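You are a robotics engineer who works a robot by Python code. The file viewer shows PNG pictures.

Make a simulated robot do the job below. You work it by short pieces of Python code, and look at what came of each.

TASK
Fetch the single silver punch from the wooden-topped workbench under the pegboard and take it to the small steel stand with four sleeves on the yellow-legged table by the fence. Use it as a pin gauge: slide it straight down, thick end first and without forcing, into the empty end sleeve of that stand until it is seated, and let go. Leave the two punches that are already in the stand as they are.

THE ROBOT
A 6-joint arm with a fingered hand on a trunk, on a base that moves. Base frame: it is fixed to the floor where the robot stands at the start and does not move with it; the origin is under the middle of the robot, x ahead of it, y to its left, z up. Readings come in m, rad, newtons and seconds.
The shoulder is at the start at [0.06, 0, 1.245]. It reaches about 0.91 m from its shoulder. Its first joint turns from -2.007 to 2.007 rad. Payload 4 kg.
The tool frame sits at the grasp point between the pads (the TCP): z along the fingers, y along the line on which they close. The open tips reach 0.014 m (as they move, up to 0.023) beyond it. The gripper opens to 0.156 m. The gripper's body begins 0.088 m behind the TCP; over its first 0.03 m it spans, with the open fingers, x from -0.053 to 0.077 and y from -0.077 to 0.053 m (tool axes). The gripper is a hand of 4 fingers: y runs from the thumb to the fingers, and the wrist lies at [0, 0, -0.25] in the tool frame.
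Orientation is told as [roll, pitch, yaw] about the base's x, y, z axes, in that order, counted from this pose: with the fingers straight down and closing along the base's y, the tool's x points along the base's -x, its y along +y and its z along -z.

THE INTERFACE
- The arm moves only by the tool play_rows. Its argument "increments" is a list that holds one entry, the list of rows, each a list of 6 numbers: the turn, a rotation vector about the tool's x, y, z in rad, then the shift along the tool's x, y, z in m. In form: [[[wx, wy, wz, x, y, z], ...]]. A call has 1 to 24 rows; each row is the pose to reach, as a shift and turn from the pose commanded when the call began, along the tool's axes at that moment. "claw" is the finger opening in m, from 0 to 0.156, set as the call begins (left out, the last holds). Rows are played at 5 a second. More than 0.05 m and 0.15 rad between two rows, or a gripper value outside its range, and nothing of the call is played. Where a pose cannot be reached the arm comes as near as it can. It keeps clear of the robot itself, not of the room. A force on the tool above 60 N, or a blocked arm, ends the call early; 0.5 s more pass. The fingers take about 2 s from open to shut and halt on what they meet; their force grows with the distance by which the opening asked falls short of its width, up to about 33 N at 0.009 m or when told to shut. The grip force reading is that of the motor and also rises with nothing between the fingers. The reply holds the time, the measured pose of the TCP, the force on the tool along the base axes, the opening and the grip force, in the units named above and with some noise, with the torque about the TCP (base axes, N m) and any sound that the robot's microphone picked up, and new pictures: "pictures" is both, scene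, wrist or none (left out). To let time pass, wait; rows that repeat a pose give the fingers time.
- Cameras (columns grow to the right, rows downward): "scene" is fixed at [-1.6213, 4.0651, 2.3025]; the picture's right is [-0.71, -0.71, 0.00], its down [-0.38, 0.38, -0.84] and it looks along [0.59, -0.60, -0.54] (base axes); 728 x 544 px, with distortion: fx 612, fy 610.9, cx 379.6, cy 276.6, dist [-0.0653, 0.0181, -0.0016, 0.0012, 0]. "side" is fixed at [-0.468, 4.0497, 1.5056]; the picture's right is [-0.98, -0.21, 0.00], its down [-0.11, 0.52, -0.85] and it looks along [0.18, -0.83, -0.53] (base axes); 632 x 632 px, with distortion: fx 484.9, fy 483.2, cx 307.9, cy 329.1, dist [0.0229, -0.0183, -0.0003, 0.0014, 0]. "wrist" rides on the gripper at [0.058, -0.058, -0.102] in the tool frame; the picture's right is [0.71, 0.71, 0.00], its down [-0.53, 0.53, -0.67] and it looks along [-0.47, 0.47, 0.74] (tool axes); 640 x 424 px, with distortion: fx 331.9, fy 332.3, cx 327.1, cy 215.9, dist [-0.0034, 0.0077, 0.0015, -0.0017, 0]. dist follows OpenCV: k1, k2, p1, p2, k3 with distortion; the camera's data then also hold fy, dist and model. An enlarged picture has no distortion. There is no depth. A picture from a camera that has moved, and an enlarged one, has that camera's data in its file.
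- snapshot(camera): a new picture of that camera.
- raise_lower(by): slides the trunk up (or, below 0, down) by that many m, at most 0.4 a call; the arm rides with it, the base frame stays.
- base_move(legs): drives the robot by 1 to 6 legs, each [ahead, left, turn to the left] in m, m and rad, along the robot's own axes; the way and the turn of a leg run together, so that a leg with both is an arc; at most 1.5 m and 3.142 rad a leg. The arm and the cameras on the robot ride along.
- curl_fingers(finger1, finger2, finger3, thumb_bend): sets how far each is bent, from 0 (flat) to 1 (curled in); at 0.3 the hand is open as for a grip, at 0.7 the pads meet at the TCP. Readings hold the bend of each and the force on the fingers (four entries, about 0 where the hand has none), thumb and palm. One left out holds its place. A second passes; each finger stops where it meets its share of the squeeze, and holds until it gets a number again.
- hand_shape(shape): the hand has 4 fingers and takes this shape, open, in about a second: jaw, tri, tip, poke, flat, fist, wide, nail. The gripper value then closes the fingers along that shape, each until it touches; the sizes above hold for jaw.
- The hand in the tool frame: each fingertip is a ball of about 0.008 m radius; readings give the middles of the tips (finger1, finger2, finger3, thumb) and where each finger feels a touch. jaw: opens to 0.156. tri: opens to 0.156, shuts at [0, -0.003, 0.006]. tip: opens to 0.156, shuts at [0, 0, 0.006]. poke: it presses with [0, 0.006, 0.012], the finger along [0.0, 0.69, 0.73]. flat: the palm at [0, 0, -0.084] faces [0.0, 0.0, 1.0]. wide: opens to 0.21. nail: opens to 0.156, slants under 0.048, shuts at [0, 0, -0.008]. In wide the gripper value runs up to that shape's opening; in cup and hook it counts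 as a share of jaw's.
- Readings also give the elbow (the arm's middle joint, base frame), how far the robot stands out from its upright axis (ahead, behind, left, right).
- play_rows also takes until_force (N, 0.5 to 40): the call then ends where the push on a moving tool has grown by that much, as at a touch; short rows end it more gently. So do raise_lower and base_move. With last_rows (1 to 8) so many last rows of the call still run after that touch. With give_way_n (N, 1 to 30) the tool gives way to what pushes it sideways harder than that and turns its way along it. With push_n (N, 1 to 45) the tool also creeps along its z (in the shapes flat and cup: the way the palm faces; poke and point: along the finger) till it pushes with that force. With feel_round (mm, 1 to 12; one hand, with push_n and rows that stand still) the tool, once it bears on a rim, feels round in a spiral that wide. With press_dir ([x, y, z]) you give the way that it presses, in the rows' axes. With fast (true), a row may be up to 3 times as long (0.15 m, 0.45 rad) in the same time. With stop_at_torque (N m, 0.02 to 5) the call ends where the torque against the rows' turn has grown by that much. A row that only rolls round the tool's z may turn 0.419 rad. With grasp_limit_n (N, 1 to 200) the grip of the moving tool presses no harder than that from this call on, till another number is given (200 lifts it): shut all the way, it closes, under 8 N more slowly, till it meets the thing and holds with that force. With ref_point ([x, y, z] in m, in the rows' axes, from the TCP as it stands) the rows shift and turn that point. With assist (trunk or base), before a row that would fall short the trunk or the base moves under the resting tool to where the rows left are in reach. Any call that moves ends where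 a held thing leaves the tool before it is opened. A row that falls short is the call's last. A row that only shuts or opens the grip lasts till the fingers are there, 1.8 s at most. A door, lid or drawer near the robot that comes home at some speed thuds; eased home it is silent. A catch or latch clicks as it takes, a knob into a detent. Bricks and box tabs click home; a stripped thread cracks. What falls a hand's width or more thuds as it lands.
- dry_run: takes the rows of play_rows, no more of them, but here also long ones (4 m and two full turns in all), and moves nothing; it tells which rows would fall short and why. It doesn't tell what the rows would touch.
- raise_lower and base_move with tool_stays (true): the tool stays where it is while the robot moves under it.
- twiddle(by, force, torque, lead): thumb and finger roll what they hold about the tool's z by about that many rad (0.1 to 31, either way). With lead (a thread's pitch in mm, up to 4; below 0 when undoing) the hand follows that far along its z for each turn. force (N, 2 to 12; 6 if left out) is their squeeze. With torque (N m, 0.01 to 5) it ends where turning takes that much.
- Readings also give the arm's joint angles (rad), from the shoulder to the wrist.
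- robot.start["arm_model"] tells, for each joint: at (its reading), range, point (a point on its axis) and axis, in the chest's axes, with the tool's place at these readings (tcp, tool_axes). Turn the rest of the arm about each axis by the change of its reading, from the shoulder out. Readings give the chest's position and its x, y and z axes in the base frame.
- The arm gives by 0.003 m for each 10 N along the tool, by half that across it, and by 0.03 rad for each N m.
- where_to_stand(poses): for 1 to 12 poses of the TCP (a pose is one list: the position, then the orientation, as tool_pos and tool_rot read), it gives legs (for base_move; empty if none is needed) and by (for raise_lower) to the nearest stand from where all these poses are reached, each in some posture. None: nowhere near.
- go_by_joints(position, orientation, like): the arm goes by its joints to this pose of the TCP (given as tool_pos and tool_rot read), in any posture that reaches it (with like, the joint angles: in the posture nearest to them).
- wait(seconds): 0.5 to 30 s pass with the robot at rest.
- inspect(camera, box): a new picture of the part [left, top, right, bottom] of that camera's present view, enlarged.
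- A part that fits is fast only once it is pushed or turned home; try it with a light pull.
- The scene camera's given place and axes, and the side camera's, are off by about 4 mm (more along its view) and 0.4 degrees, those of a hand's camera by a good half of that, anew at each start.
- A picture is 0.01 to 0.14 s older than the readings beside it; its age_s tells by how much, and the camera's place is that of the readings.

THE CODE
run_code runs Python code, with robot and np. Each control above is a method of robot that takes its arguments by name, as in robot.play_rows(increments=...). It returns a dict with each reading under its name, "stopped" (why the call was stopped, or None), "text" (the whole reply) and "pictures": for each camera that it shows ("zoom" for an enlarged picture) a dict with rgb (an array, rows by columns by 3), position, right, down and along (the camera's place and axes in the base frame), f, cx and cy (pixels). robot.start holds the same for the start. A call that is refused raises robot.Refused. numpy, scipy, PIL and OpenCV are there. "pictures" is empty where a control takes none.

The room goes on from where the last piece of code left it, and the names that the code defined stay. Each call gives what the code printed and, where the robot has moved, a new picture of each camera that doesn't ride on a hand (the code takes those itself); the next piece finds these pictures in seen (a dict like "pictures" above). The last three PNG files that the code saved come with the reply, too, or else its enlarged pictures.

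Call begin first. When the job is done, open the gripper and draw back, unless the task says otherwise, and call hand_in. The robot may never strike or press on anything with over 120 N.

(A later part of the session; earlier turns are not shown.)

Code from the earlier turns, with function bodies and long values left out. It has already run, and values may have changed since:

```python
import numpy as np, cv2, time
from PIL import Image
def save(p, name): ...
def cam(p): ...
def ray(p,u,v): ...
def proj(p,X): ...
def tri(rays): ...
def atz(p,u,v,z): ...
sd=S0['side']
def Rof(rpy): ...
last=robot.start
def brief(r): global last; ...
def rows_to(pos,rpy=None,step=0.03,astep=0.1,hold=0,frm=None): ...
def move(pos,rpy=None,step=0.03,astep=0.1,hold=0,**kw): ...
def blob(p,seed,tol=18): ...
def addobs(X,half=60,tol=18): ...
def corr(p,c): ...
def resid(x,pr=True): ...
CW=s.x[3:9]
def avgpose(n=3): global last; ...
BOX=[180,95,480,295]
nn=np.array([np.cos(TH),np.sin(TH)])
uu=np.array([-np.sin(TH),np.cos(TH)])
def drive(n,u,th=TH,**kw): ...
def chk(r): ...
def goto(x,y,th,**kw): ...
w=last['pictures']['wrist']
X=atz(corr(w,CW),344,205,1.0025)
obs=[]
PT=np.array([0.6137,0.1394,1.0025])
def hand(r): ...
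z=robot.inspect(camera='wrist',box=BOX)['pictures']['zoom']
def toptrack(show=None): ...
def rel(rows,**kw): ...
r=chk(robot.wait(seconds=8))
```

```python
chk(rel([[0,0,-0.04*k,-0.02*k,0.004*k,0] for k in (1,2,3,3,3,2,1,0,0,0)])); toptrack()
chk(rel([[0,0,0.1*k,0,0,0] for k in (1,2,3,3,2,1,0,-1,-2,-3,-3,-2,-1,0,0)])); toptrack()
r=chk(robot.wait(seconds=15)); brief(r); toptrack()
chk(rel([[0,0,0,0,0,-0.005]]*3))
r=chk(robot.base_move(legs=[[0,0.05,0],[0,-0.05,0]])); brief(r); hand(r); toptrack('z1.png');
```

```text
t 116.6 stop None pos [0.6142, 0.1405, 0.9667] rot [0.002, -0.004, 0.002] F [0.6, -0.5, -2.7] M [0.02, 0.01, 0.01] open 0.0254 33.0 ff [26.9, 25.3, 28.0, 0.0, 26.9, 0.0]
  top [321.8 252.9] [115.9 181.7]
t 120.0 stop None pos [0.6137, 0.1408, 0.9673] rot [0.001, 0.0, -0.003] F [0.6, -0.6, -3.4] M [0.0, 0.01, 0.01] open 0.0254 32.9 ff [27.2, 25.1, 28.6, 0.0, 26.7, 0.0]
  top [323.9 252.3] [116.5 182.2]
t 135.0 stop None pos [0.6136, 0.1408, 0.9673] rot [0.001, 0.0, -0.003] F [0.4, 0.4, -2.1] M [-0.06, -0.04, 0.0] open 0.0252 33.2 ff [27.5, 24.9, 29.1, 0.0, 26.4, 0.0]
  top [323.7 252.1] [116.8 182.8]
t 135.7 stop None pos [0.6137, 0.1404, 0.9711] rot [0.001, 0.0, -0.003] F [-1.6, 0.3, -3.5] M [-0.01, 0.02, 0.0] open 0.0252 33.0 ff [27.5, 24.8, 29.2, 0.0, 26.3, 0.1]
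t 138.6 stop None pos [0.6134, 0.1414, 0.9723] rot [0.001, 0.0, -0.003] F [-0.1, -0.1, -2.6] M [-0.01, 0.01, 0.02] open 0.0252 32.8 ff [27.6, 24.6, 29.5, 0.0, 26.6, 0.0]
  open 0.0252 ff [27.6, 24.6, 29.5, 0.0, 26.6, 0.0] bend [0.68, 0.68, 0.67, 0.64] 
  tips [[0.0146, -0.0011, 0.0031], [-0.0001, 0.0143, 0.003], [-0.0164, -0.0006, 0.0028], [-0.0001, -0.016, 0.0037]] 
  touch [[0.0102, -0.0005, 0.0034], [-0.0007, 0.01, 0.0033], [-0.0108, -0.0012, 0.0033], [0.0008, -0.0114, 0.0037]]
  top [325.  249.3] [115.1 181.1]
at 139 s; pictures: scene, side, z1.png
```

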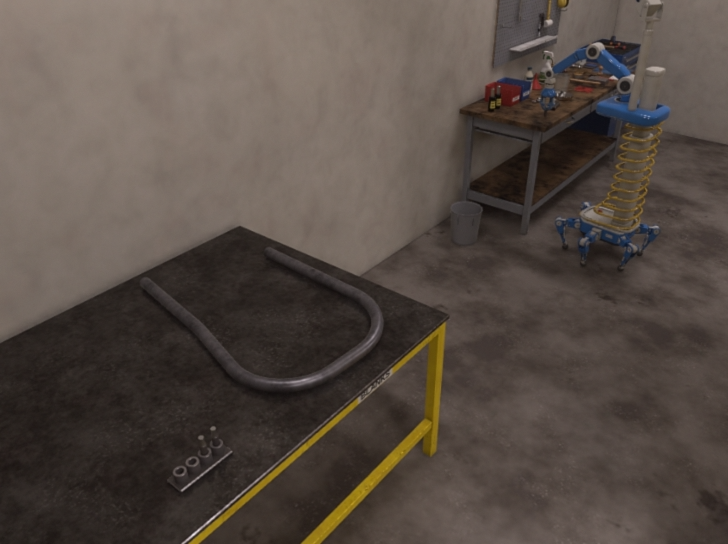

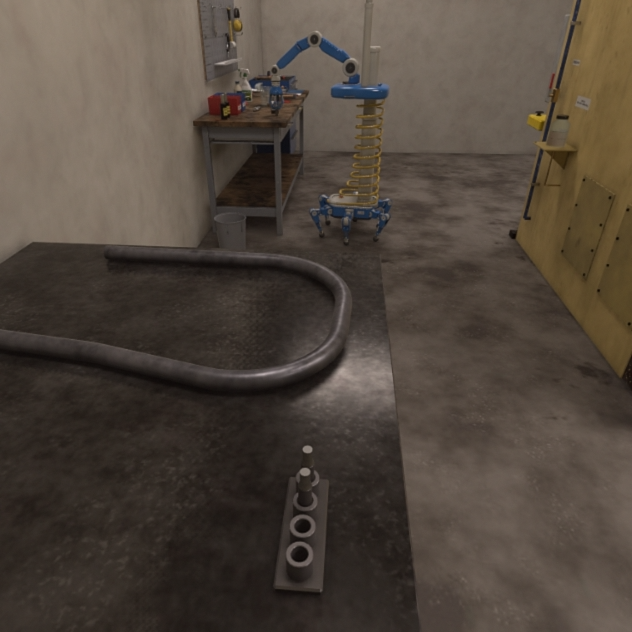

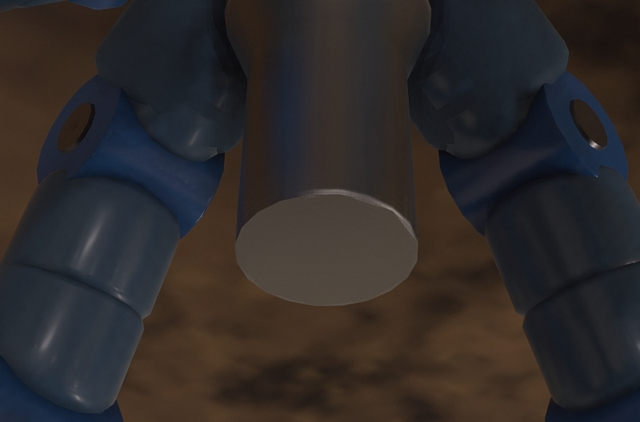

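```python
import datetime; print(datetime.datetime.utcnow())
chk(rel([[0,0,0,0,0,0.005]]*3))
for i in range(4):
    r=chk(robot.wait(seconds=15)); brief(r); toptrack()
hand(r)
z=robot.inspect(camera='wrist',box=BOX)['pictures']['zoom']; save(z,'z1.png'); toptrack('z2.png'); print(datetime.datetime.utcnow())
```

```text
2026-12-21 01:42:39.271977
t 139.6 stop None pos [0.6147, 0.14, 0.9665] rot [0.001, 0.0, -0.003] F [-0.1, -0.4, -3.8] M [0.04, -0.03, 0.0] open 0.0252 33.8 ff [27.6, 24.6, 29.5, 0.1, 26.5, 0.0]
t 154.6 stop None pos [0.6146, 0.1404, 0.9665] rot [0.001, 0.0, -0.003] F [0.3, 0.2, -3.2] M [0.0, 0.0, 0.01] open 0.025 33.2 ff [27.7, 24.7, 29.6, 0.0, 25.9, 0.1]
  top [324.6 251.8] [118.3 185.4]
t 169.6 stop None pos [0.6146, 0.1404, 0.9665] rot [0.001, 0.0, -0.003] F [-0.8, -0.5, -3.1] M [0.01, 0.03, -0.01] open 0.0252 32.5 ff [27.5, 24.6, 30.2, 0.1, 26.1, 0.0]
  top [323.8 252.5] [116.1 184.4]
t 184.6 stop None pos [0.6146, 0.1403, 0.9665] rot [0.001, 0.0, -0.003] F [-0.1, 0.4, -2.3] M [0.01, -0.02, 0.02] open 0.0249 33.1 ff [28.0, 24.7, 29.6, 0.1, 26.1, 0.1]
  top [324.3 251.3] [118.1 184. ]
t 199.6 stop None pos [0.6146, 0.1403, 0.9665] rot [0.001, 0.0, -0.003] F [0.2, -0.2, -2.7] M [-0.01, 0.03, 0.02] open 0.0248 32.5 ff [27.3, 24.2, 30.1, 0.0, 26.1, 0.0]
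  top [326.7 252.9] [115.5 184. ]
  open 0.0248 ff [27.3, 24.2, 30.1, 0.0, 26.1, 0.0] bend [0.68, 0.68, 0.67, 0.64] 
  tips [[0.0138, 0.0, 0.0031], [-0.0004, 0.0147, 0.0039], [-0.016, -0.0011, 0.003], [-0.0001, -0.016, 0.0037]] 
  touch [[0.01, 0.0003, 0.0033], [-0.0005, 0.0098, 0.0038], [-0.0105, -0.0008, 0.0031], [0.0002, -0.0108, 0.0044]]
  top [326.6 253. ] [115.6 184.2]
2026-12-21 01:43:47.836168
at 200 s; pictures: scene, side, z1.png, z2.png
```

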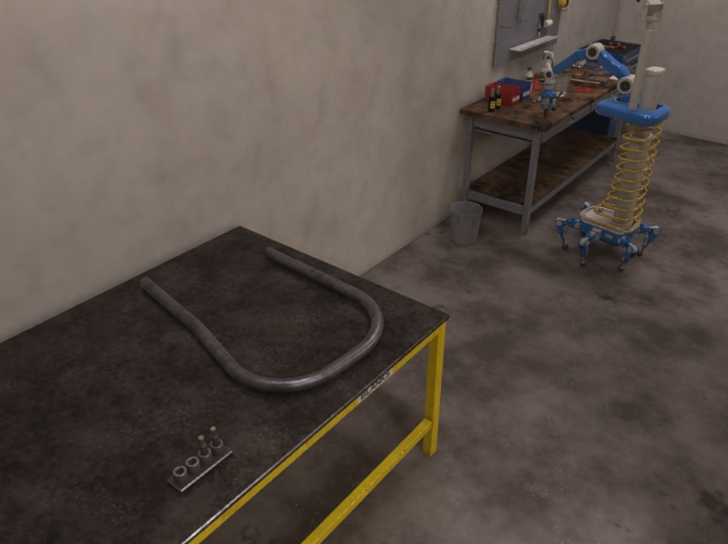

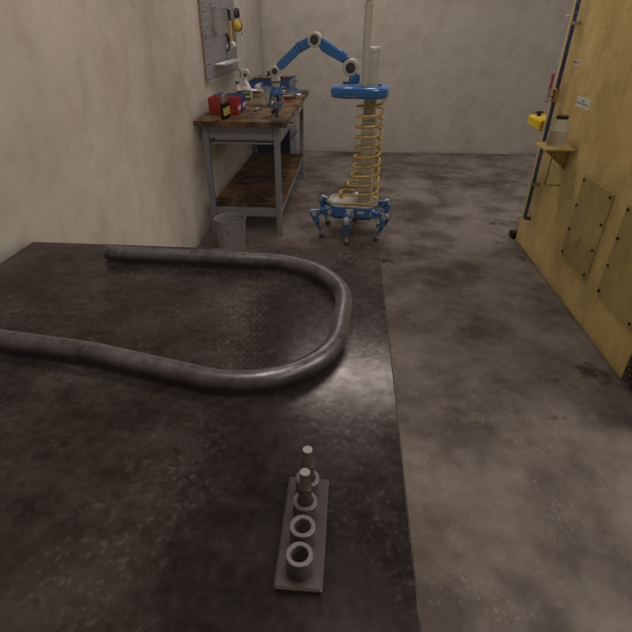

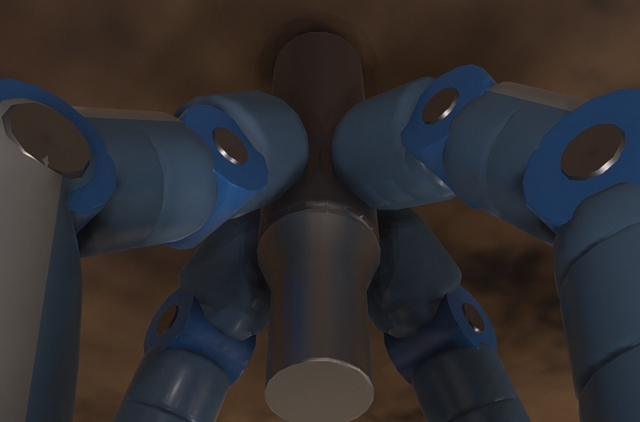

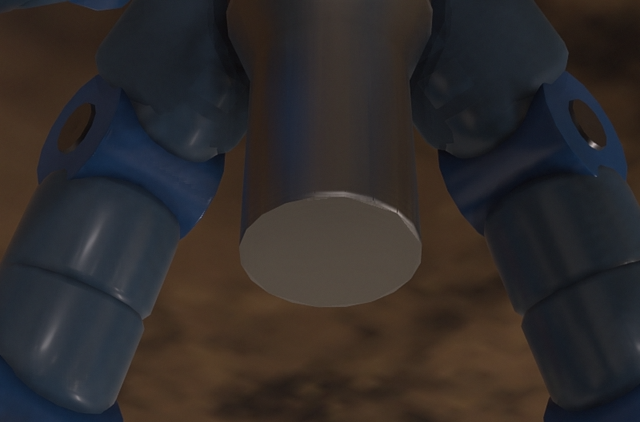

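```python
p=np.array(last['tool_pos'])
chk(move([p[0],p[1],1.00],None,step=0.006,hold=1))
chk(move([0.55,p[1],1.00],None,step=0.006,hold=1)); toptrack()
chk(move([0.45,0.12,1.05],None,step=0.007,hold=1)); toptrack()
chk(drive(-0.25,0.45,th=last['robot x, y, heading'][2])); toptrack()
chk(drive(-0.62,1.5)); toptrack('z1.png');
```

```text
t 201.8 stop None pos [0.6143, 0.1412, 0.9987] rot [0.001, 0.0, -0.003] F [-0.4, 0.0, -3.0] M [0.01, 0.01, 0.02] open 0.0247 33.4 ff [27.1, 25.2, 30.1, 0.1, 26.5, 0.0]
t 204.4 stop None pos [0.5479, 0.139, 1.0022] rot [0.001, -0.001, -0.003] F [-0.1, 0.1, -2.4] M [0.01, 0.03, -0.01] open 0.0247 33.3 ff [27.7, 25.1, 29.4, 0.0, 26.6, 0.1]
  top [381.4 282. ] [140.6 298.8]
t 208.0 stop None pos [0.4508, 0.1206, 1.0501] rot [0.001, -0.001, -0.003] F [-0.5, -0.4, -1.3] M [0.02, -0.02, -0.02] open 0.0247 33.5 ff [27.4, 25.2, 29.7, 0.1, 26.5, 0.0]
  top [288.  286.5] [167.1 272.5]
t 212.4 stop None pos [0.14, 0.4362, 1.0489] rot [0.002, 0.001, 0.001] F [1.2, -0.2, -2.1] M [0.02, -0.02, -0.01] open 0.0246 33.3 ff [27.1, 25.3, 29.7, 0.0, 26.7, 0.0]
base [-0.3089  0.4153  0.009 ] n,u -0.25561307603946315 0.4500613906542569 [0.51, 0.319, 0.373, 0.371]
  top [378. 242.] [177.7 257.7]
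t 227.1 stop None pos [-0.3458, 1.4888, 1.0498] rot [0.004, -0.001, 0.112] F [0.2, 0.6, -2.6] M [-0.03, 0.01, 0.04] open 0.0246 33.5 ff [28.1, 26.9, 28.8, 0.0, 27.1, 0.0]
base [-0.7907  1.421   0.119 ] n,u -0.6103836689847454 1.5072754448463361 [0.51, 0.337, 0.369, 0.371]
  top [326.1 245.4] [111.8 182. ]
at 227 s; pictures: scene, side, z1.png
```

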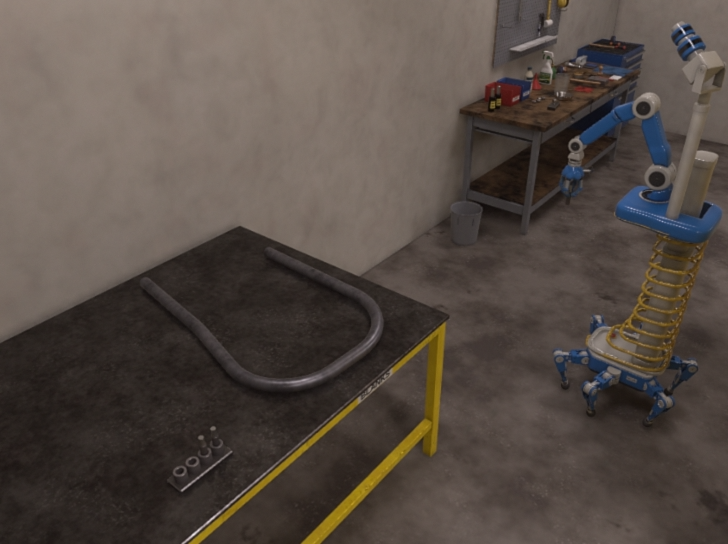

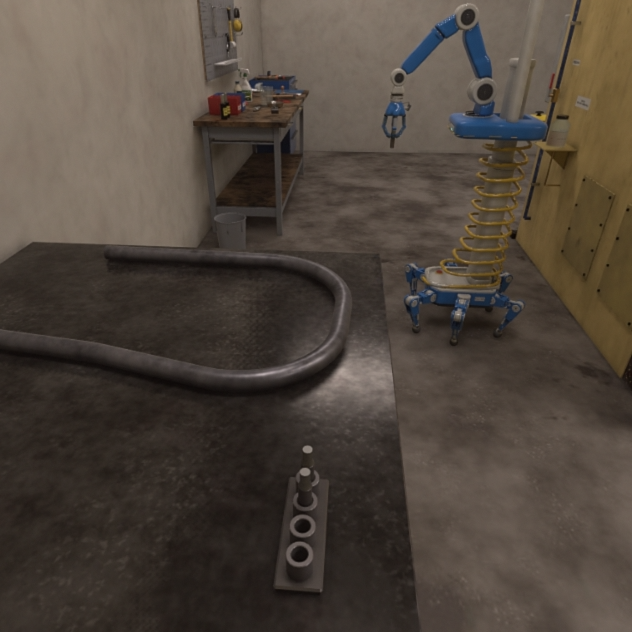

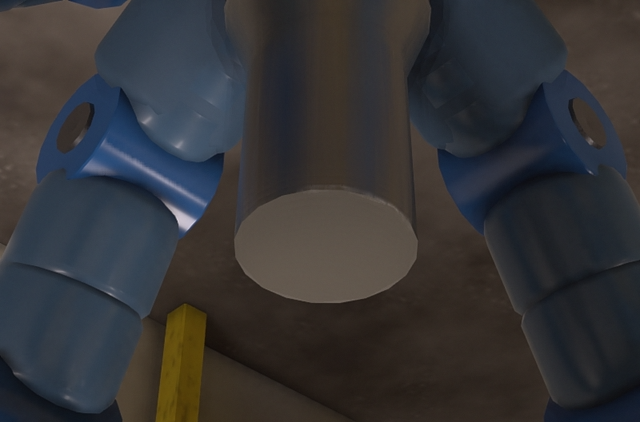

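```python
chk(drive(-0.60,2.75)); toptrack()
w=robot.snapshot(camera='wrist')['pictures']['wrist']; save(w,'w0.png')
print(atz(sd,631,631,0),atz(sd,420,631,0),atz(sd,631,385,0))
```

```text
t 243.2 stop None pos [-0.4704, 2.7213, 1.0494] rot [0.001, 0.001, 0.089] F [-0.2, -0.9, -2.7] M [0.0, 0.01, -0.03] open 0.0246 33.4 ff [28.0, 27.6, 28.1, 0.1, 27.4, 0.1]
base [-0.9178  2.6619  0.095 ] n,u -0.5842772998579555 2.7543943956649883 [0.51, 0.323, 0.372, 0.371]
  top [363.1 243.4] [127.7 265. ]
[-1.23490349  3.12638517  0.        ] [-0.63334635  3.25488349  0.        ] [-1.62765622  1.86548347  0.        ]
at 243 s; pictures: scene, side, w0.png
```

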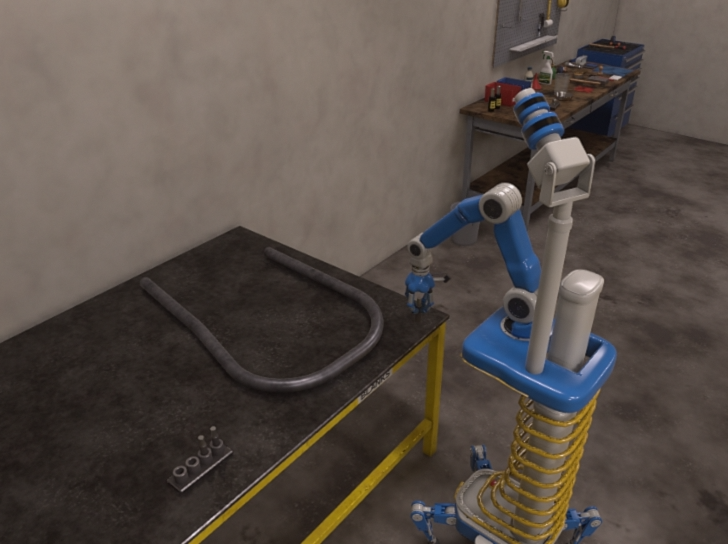

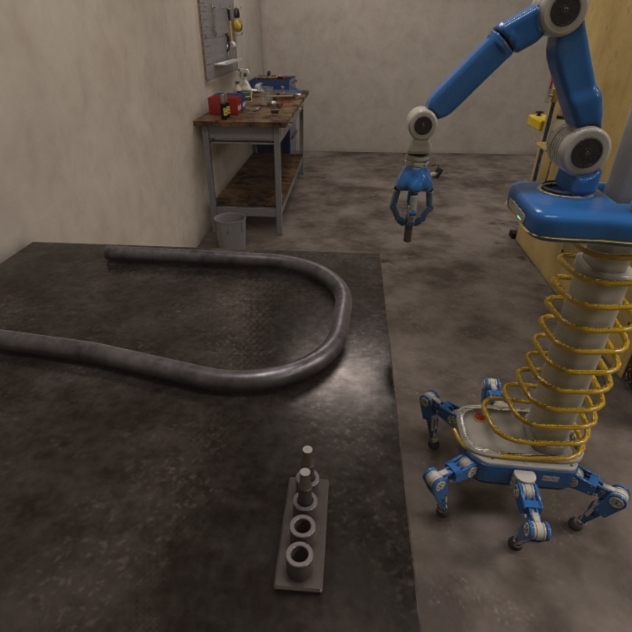

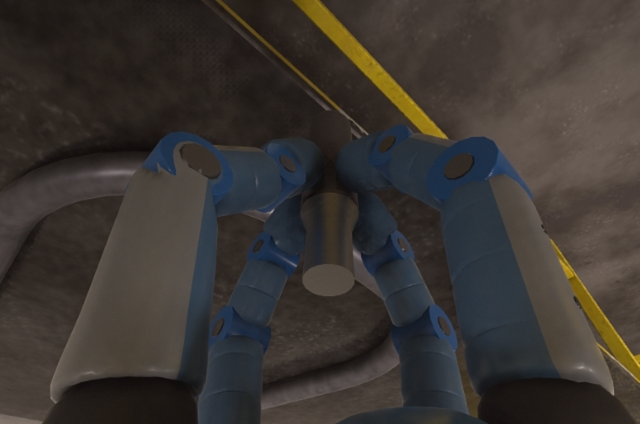

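```python
r=chk(move(last['tool_pos'],[0,0,0.85],astep=0.045,hold=2,pictures='wrist'))
w=r['pictures']['wrist']; im=w['rgb'].astype(np.uint8).copy()
for n_ in np.linspace(-0.9,-0.2,8):
    for u_ in (3.3,3.6,3.95):
        u,v=proj(w,np.r_[n_*nn+u_*uu,0])[0]; cv2.circle(im,(int(u),int(v)),2,(0,255,0),-1)
Image.fromarray(im).save('w0.png')
```

```text
t 247.2 stop None pos [-0.4706, 2.7213, 1.0497] rot [0.004, -0.002, 0.855] F [0.7, 0.6, -1.5] M [-0.01, 0.01, -0.01] open 0.0246 33.2 ff [28.0, 27.5, 28.1, 0.0, 27.4, 0.0]
at 247 s; pictures: scene, side, w0.png
```

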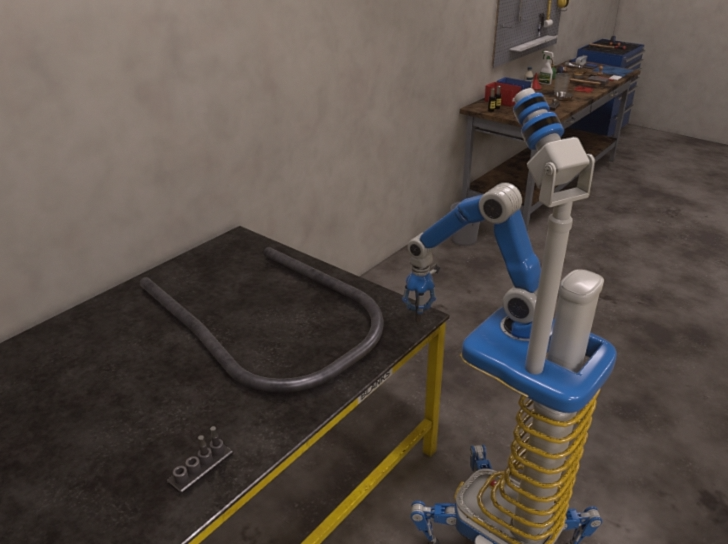

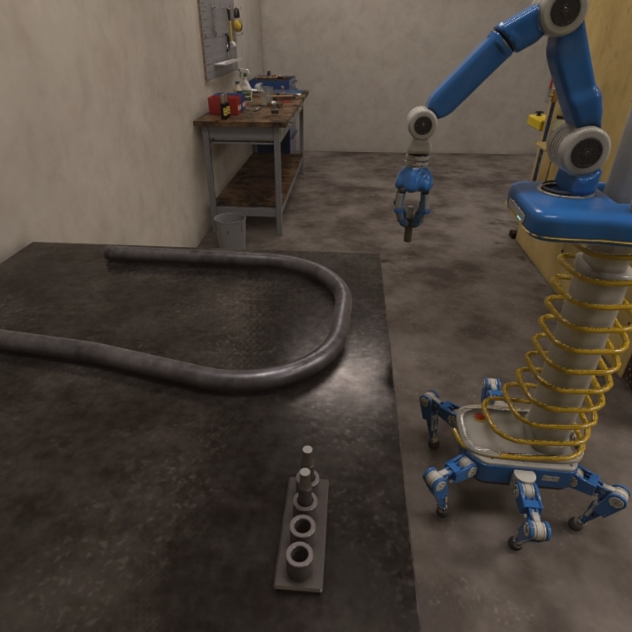

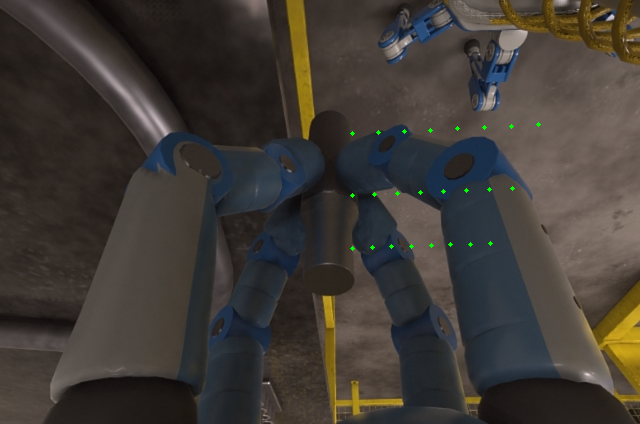

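```python
chk(drive(-0.54,3.50)); hand(last)
SB=[260,505,340,585]; CB=[150,440,222,494]
refS=robot.inspect(camera='side',box=SB)['pictures']['zoom']; save(refS,'z1.png')
refC=robot.inspect(camera='scene',box=CB)['pictures']['zoom']; save(refC,'z2.png')
w=robot.snapshot(camera='wrist')['pictures']['wrist']; save(w,'w0.png')
```

```text
t 257.7 stop None pos [-0.5197, 3.4821, 1.0501] rot [0.004, -0.001, 0.878] F [-0.5, -0.2, -2.3] M [0.01, -0.02, 0.0] open 0.0249 32.5 ff [27.6, 28.5, 27.9, 0.0, 28.5, 0.0]
base [-0.96    3.4137  0.123 ] n,u -0.5339200705337805 3.505692092623253 [0.503, 0.319, 0.371, 0.373]
  open 0.0249 ff [27.6, 28.5, 27.9, 0.0, 28.5, 0.0] bend [0.68, 0.68, 0.67, 0.64] 
  tips [[0.0137, -0.001, 0.003], [0.0001, 0.0146, 0.0032], [-0.0157, -0.0021, 0.0028], [-0.0001, -0.016, 0.0037]] 
  touch [[0.0097, 0.0001, 0.0027], [0.0005, 0.01, 0.004], [-0.0107, -0.0009, 0.0033], [-0.0002, -0.0113, 0.0048]]
at 258 s; pictures: scene, side, z1.png, z2.png, w0.png
```

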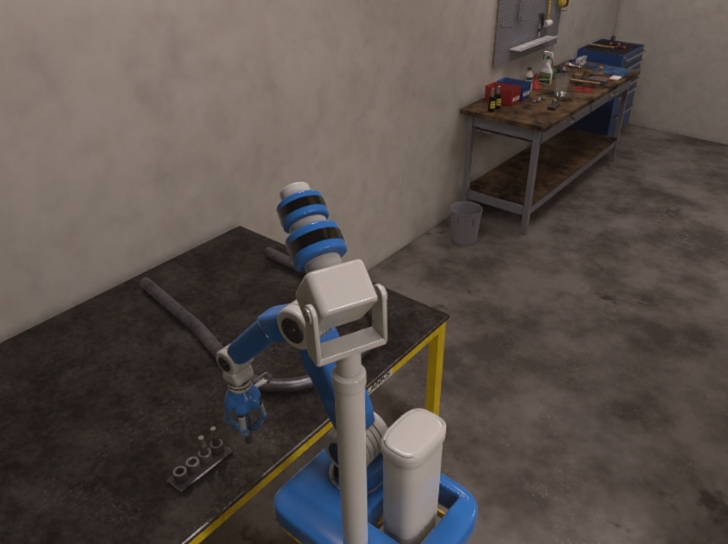

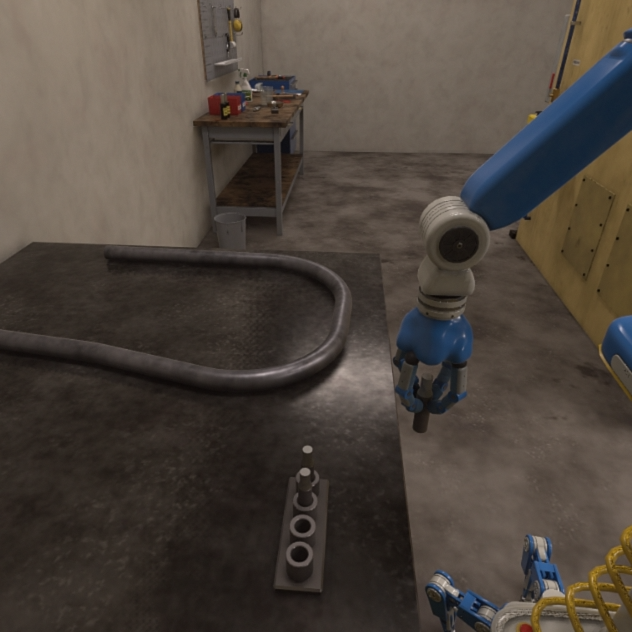

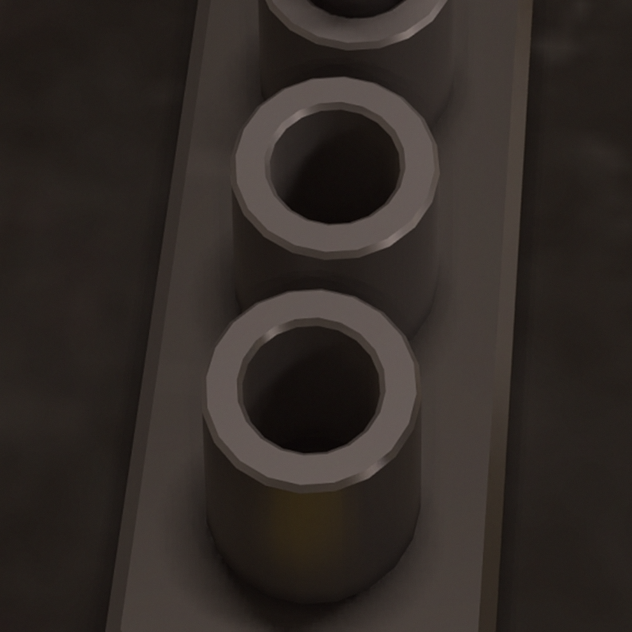

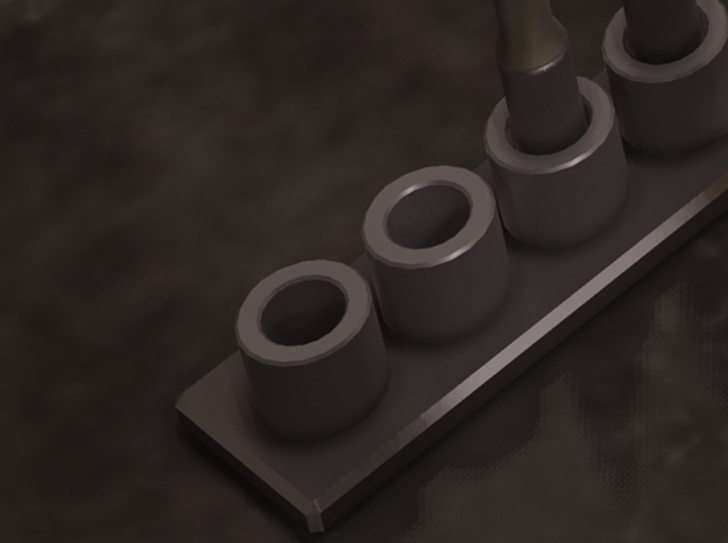

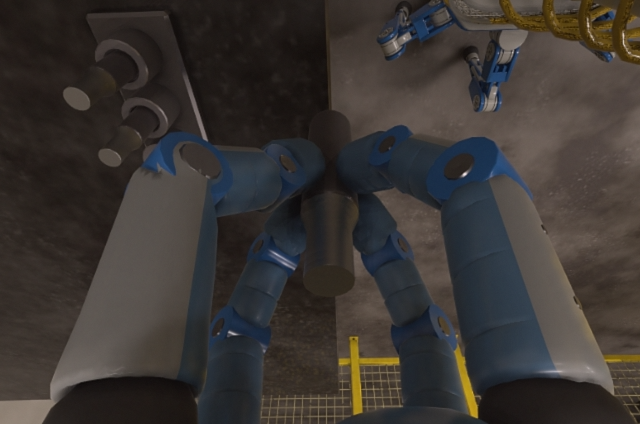

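```python
YAW=0.78
chk(move([-0.370,3.643,1.05],[0,0,YAW],step=0.011,hold=1))
r=chk(move([-0.370,3.643,0.99],[0,0,YAW],step=0.008,hold=3,pictures='wrist')); print(r['joint angles'])
w=r['pictures']['wrist']; save(w,'w0.png')
print(proj(corr(w,CW),[-0.370,3.643,0.861]))
zS=robot.inspect(camera='side',box=[220,440,380,600])['pictures']['zoom']; save(zS,'z1.png')
zC=robot.inspect(camera='scene',box=[110,390,250,495])['pictures']['zoom']; save(zC,'z2.png')
```

```text
t 262.7 stop None pos [-0.3693, 3.6431, 1.0505] rot [0.001, -0.005, 0.785] F [0.3, -0.1, -2.1] M [0.0, 0.03, 0.0] open 0.0249 33.1 ff [28.0, 28.9, 27.8, 0.0, 28.5, 0.1]
t 265.0 stop None pos [-0.3697, 3.6425, 0.9899] rot [0.001, 0.004, 0.776] F [0.1, 1.1, -2.5] M [0.03, -0.02, 0.01] open 0.0251 32.8 ff [28.0, 28.4, 27.6, 0.0, 27.8, 0.1]
[-0.281, 0.913, 0.0, 1.25, 0.0, 0.983, -1.946]
[[326.49363258  77.99405562]]
at 265 s; pictures: scene, side, w0.png, z1.png, z2.png
```

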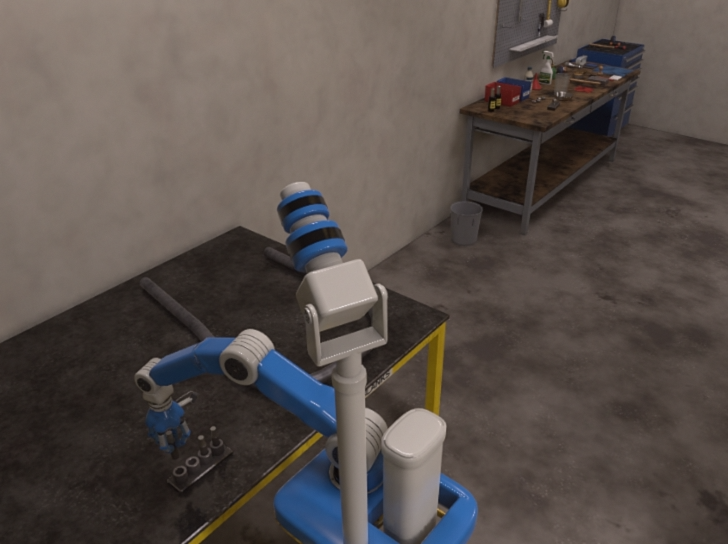

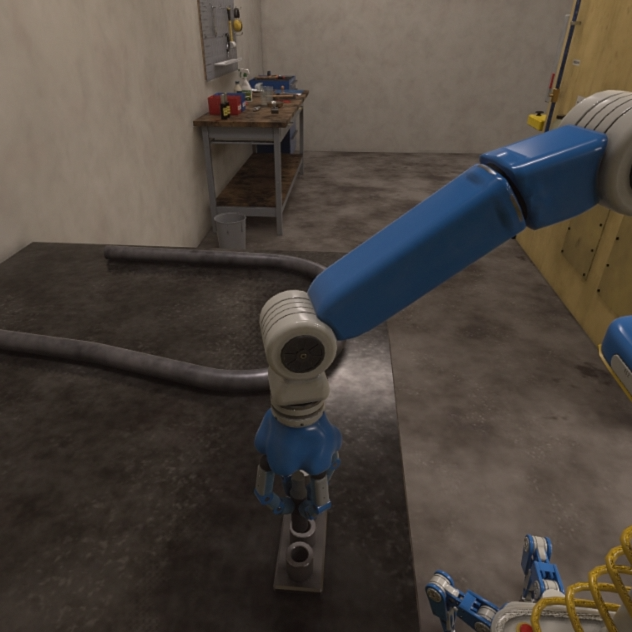

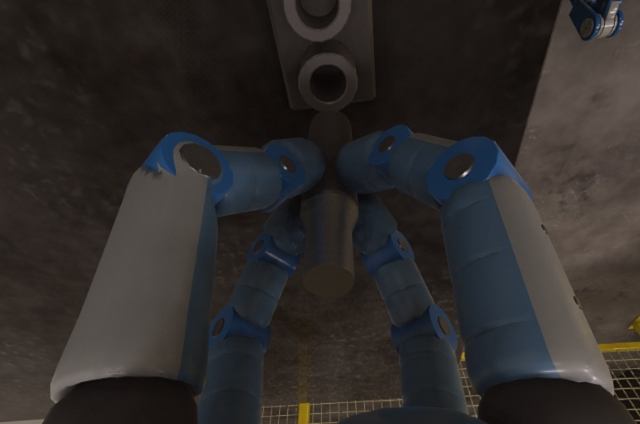

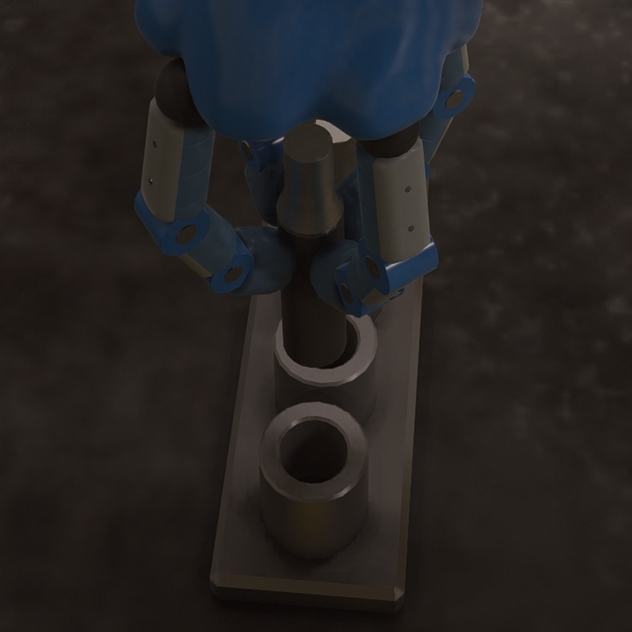

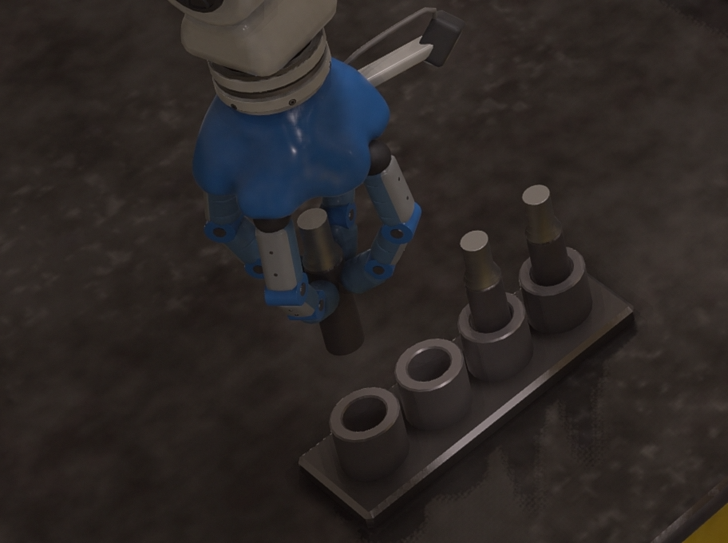

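```python
zw0=robot.inspect(camera='wrist',box=[237,30,417,150])['pictures']['zoom']
r=chk(move([-0.370,3.643,0.933],[0,0,YAW],step=0.006,hold=3,until_force=3))
def enh(p,g=0.6,mx=110):
    return (np.clip(p['rgb'].astype(float)/mx,0,1)**g*255).astype(np.uint8)
SB2=[250,480,355,585]; CB2=[130,425,222,494]
zS=robot.inspect(camera='side',box=SB2)['pictures']['zoom']; Image.fromarray(enh(zS)).save('z1.png')
zC=robot.inspect(camera='scene',box=CB2)['pictures']['zoom']; Image.fromarray(enh(zC)).save('z2.png')
zw=robot.inspect(camera='wrist',box=[237,60,417,180])['pictures']['zoom']; Image.fromarray(np.vstack([enh(zw0),enh(zw)])).save('z3.png')
```

```text
t 268.1 stop None pos [-0.3702, 3.6434, 0.9318] rot [0.001, 0.004, 0.776] F [-0.3, -0.2, -2.5] M [-0.02, -0.01, 0.04] open 0.0251 32.9 ff [27.9, 28.3, 27.7, 0.1, 27.6, 0.1]
at 268 s; pictures: scene, side, z1.png, z2.png, z3.png
```

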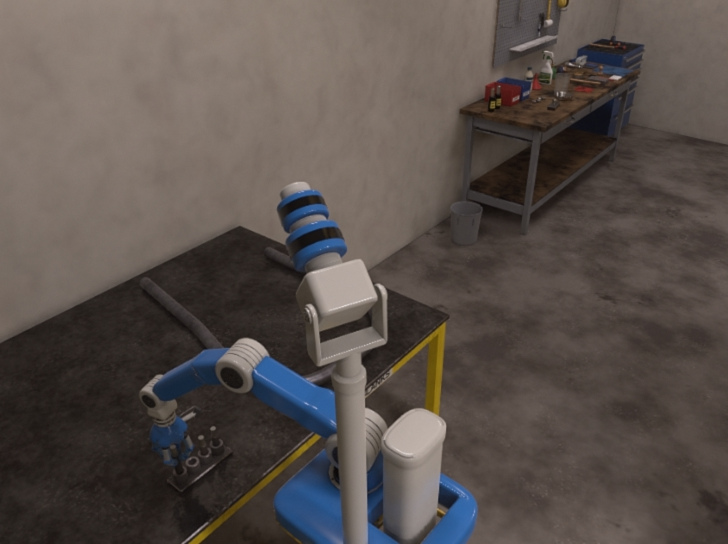

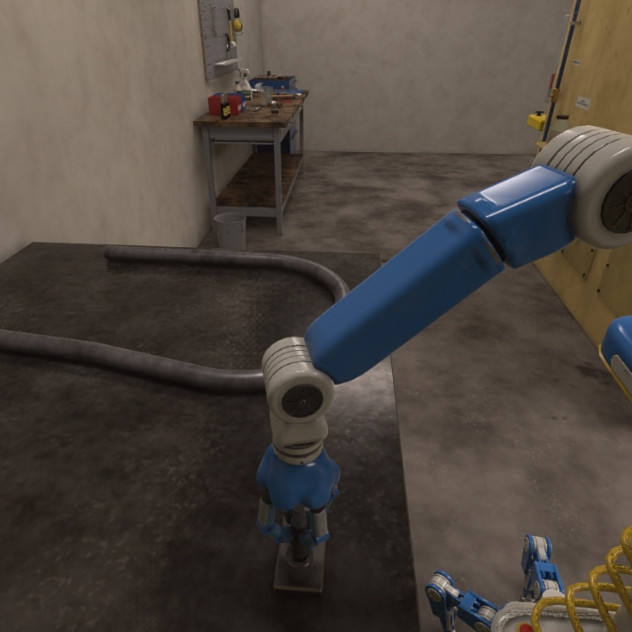

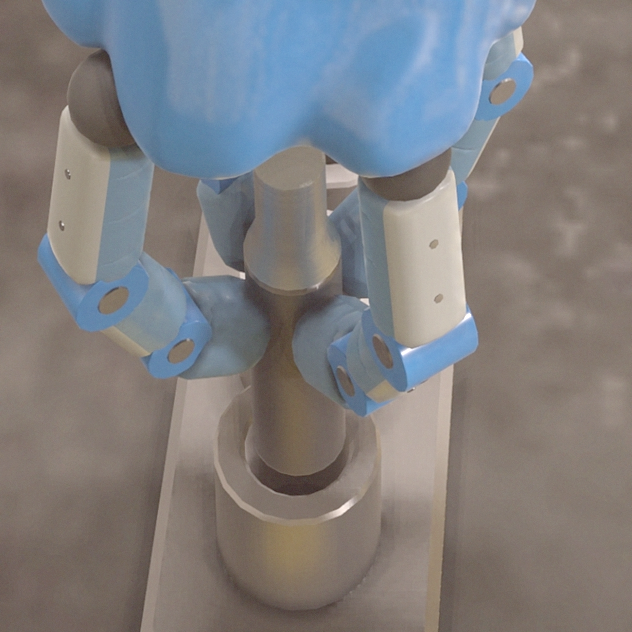

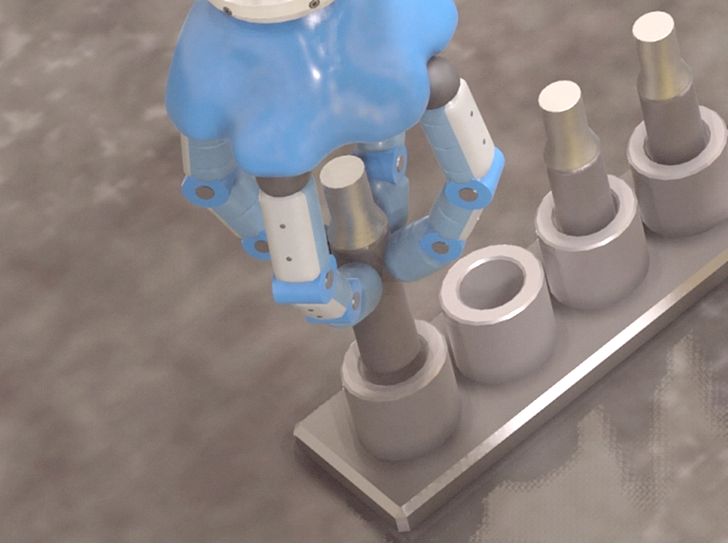

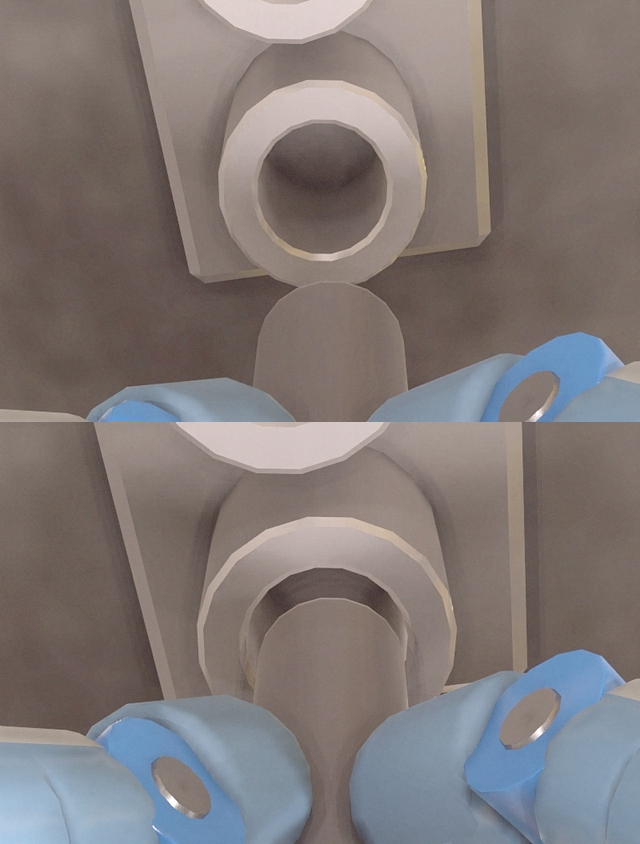

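```python
def circ(c,r,ax=(0,0,1),n=72):
    ax=np.array(ax,float);ax/=np.linalg.norm(ax); a=np.cross(ax,[0,1,0]);a/=np.linalg.norm(a);b=np.cross(ax,a)
    t=np.linspace(0,2*np.pi,n); return np.array(c)+r*(np.outer(np.cos(t),a)+np.outer(np.sin(t),b))
def overlay(p,curves,name,crop=None,k=2):
    im=cv2.resize(enh(p),None,fx=k,fy=k,interpolation=cv2.INTER_CUBIC)
    for C,col in curves:
        for u,v in proj(p,C): cv2.circle(im,(int(round((u+.5)*k-.5)),int(round((v+.5)*k-.5))),1,col,-1)
    if crop: im=im[crop[1]*k:crop[3]*k,crop[0]*k:crop[2]*k]
    Image.fromarray(im).save(name)
# per-camera relative measurement (cancels each camera's own error)
S,_=tri([ray(refS,311.5,386),ray(refC,303,311)]); print('sleeve',S,_)
T,_=tri([ray(zS,289,165),ray(zC,341,172)]); print('top',T,_)
B,_=tri([ray(zS,299,435),ray(zC,391,350)]); print('bottom',B,_, 'len',np.linalg.norm(T-B),'tilt',(T-B)[:2]/0.1,'off',B-S)
def shifted(p,X,uv):
    q=dict(p); o,d=ray(p,*uv); q['position']=np.array(p['position'])+((X-o)-d*((X-o)@d)); return q
dS=shifted(refS,S,(311.5,386))['position']; dC=shifted(refC,S,(303,311))['position']
def fS(p): q=dict(p); q['position']=dS; return q
def fC(p): q=dict(p); q['position']=dC; return q
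ax=T-B
cur=[(circ(S,0.0133),(0,255,0)),(circ(S,0.019),(0,255,0)),(circ(B,0.0107,ax),(255,0,0)),(circ(T,0.0078,ax),(255,0,0)),(circ(B+0.66*ax,0.0107,ax),(255,0,0))]
overlay(fS(zS),cur,'z1.png',[180,120,420,540]); overlay(fC(zC),cur,'z2.png',[290,140,480,420],k=3)
q=corr(zw0,CW); print('sleeve by wrist',atz(q,322,190,0.861), tri([ray(q,322,190),ray(fC(refC),303,311)]))
```

```text
sleeve [-0.36988369  3.64313418  0.86171588] [0.00323242996603743, 0.0032324299660371142]
top [-0.36925811  3.64440956  0.96601856] [0.0025204873250408984, 0.0025204873250405557]
bottom [-0.37035941  3.64363795  0.86684859] [0.0029457188644236524, 0.0029457188644238324] len 0.09917908774265229 tilt [0.01101307 0.00771616] off [-0.00047573  0.00050377  0.0051327 ]
sleeve by wrist [-0.37083173  3.64698673  0.861     ] (array([-0.37146247,  3.64470619,  0.86457876]), [0.0010890161334009686, 0.0010890161334009094])
at 268 s; pictures: z1.png, z2.png
```

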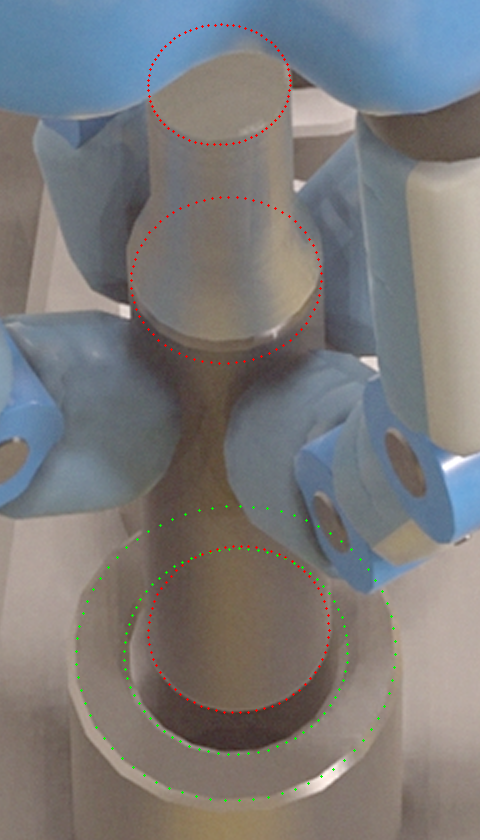

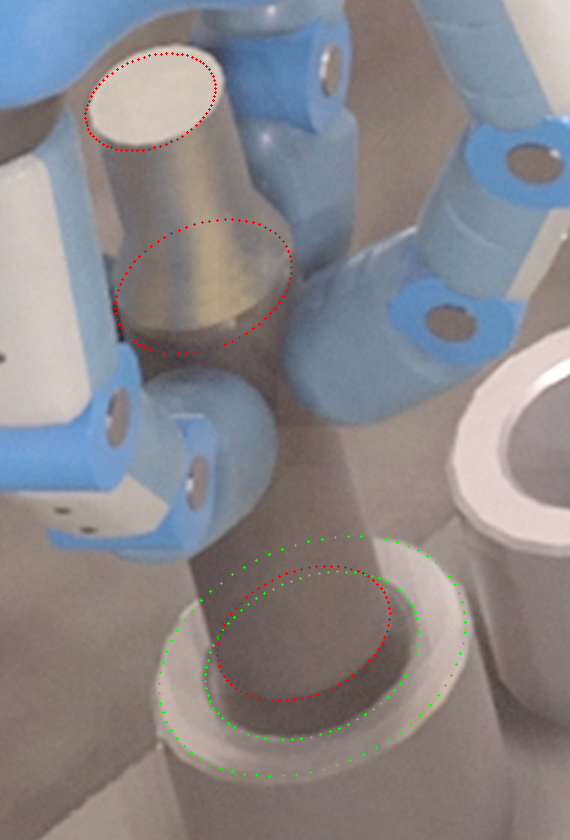

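```python
p=np.array(last['tool_pos']); P_IN=p+[0.0003,-0.0006,0]
r=move(P_IN+[0,0,-0.012],None,step=0.001,hold=3,until_force=2.5); print(r['text'])
zS=robot.inspect(camera='side',box=SB2)['pictures']['zoom']; Image.fromarray(enh(zS)).save('z1.png')
zC=robot.inspect(camera='scene',box=CB2)['pictures']['zoom']; Image.fromarray(enh(zC)).save('z2.png')
zw=robot.inspect(camera='wrist',box=[237,60,417,180])['pictures']['zoom']; Image.fromarray(enh(zw)).save('z3.png')
```

```text
t 271.6 stop None pos [-0.3693, 3.6425, 0.9204] rot [0.001, 0.004, 0.776] F [-0.4, 0.3, -2.2] M [0.02, 0.0, -0.02] open 0.0251 32.9 ff [27.8, 28.4, 27.8, 0.0, 27.7, 0.0]
clock: 271.6
tool_pos: [-0.3693, 3.6425, 0.9204]
tool_rot: [0.001, 0.004, 0.776]
force: [-0.4, 0.3, -2.2]
mean force: [-0.1, 0.03, -2.43]
moment: [0.02, 0.0, -0.02]
opening: 0.0251
finger_force: 32.9
shape: jaw
bend: [0.68, 0.68, 0.67, 0.64]
finger forces: [27.8, 28.4, 27.8, 0.0, 27.7, 0.0]
fingertips: [[0.0136, 0.0002, 0.0039], [0.0001, 0.0146, 0.0032], [-0.0162, -0.001, 0.0033], [-0.0001, -0.016, 0.0037]]
touch: [[0.0102, -0.0004, 0.0029], [0.0002, 0.0105, 0.0045], [-0.0106, -0.0013, 0.0029], [0.0003, -0.0107, 0.0041]]
joint angles: [-0.279, 1.051, 0.0, 1.218, 0.0, 0.876, -1.948]
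elbow: [-0.6361, 3.5317, 1.3689]
joints allow a turn about the tool's z of: [4.887, -1.047]
trunk travel left (down, up): [-0.8, 0.19]
robot x, y, heading: [-0.9601, 3.4137, 0.121]
stands out: [0.67, 0.319, 0.371, 0.373]
chest position: [-0.9616, 3.4118, 1.2439]
chest axes: [[0.9929, 0.119, -0.0002], [-0.119, 0.9929, -0.0001], [0.0002, 0.0001, 1.0]]
at 272 s; pictures: scene, side, z1.png, z2.png, z3.png
```

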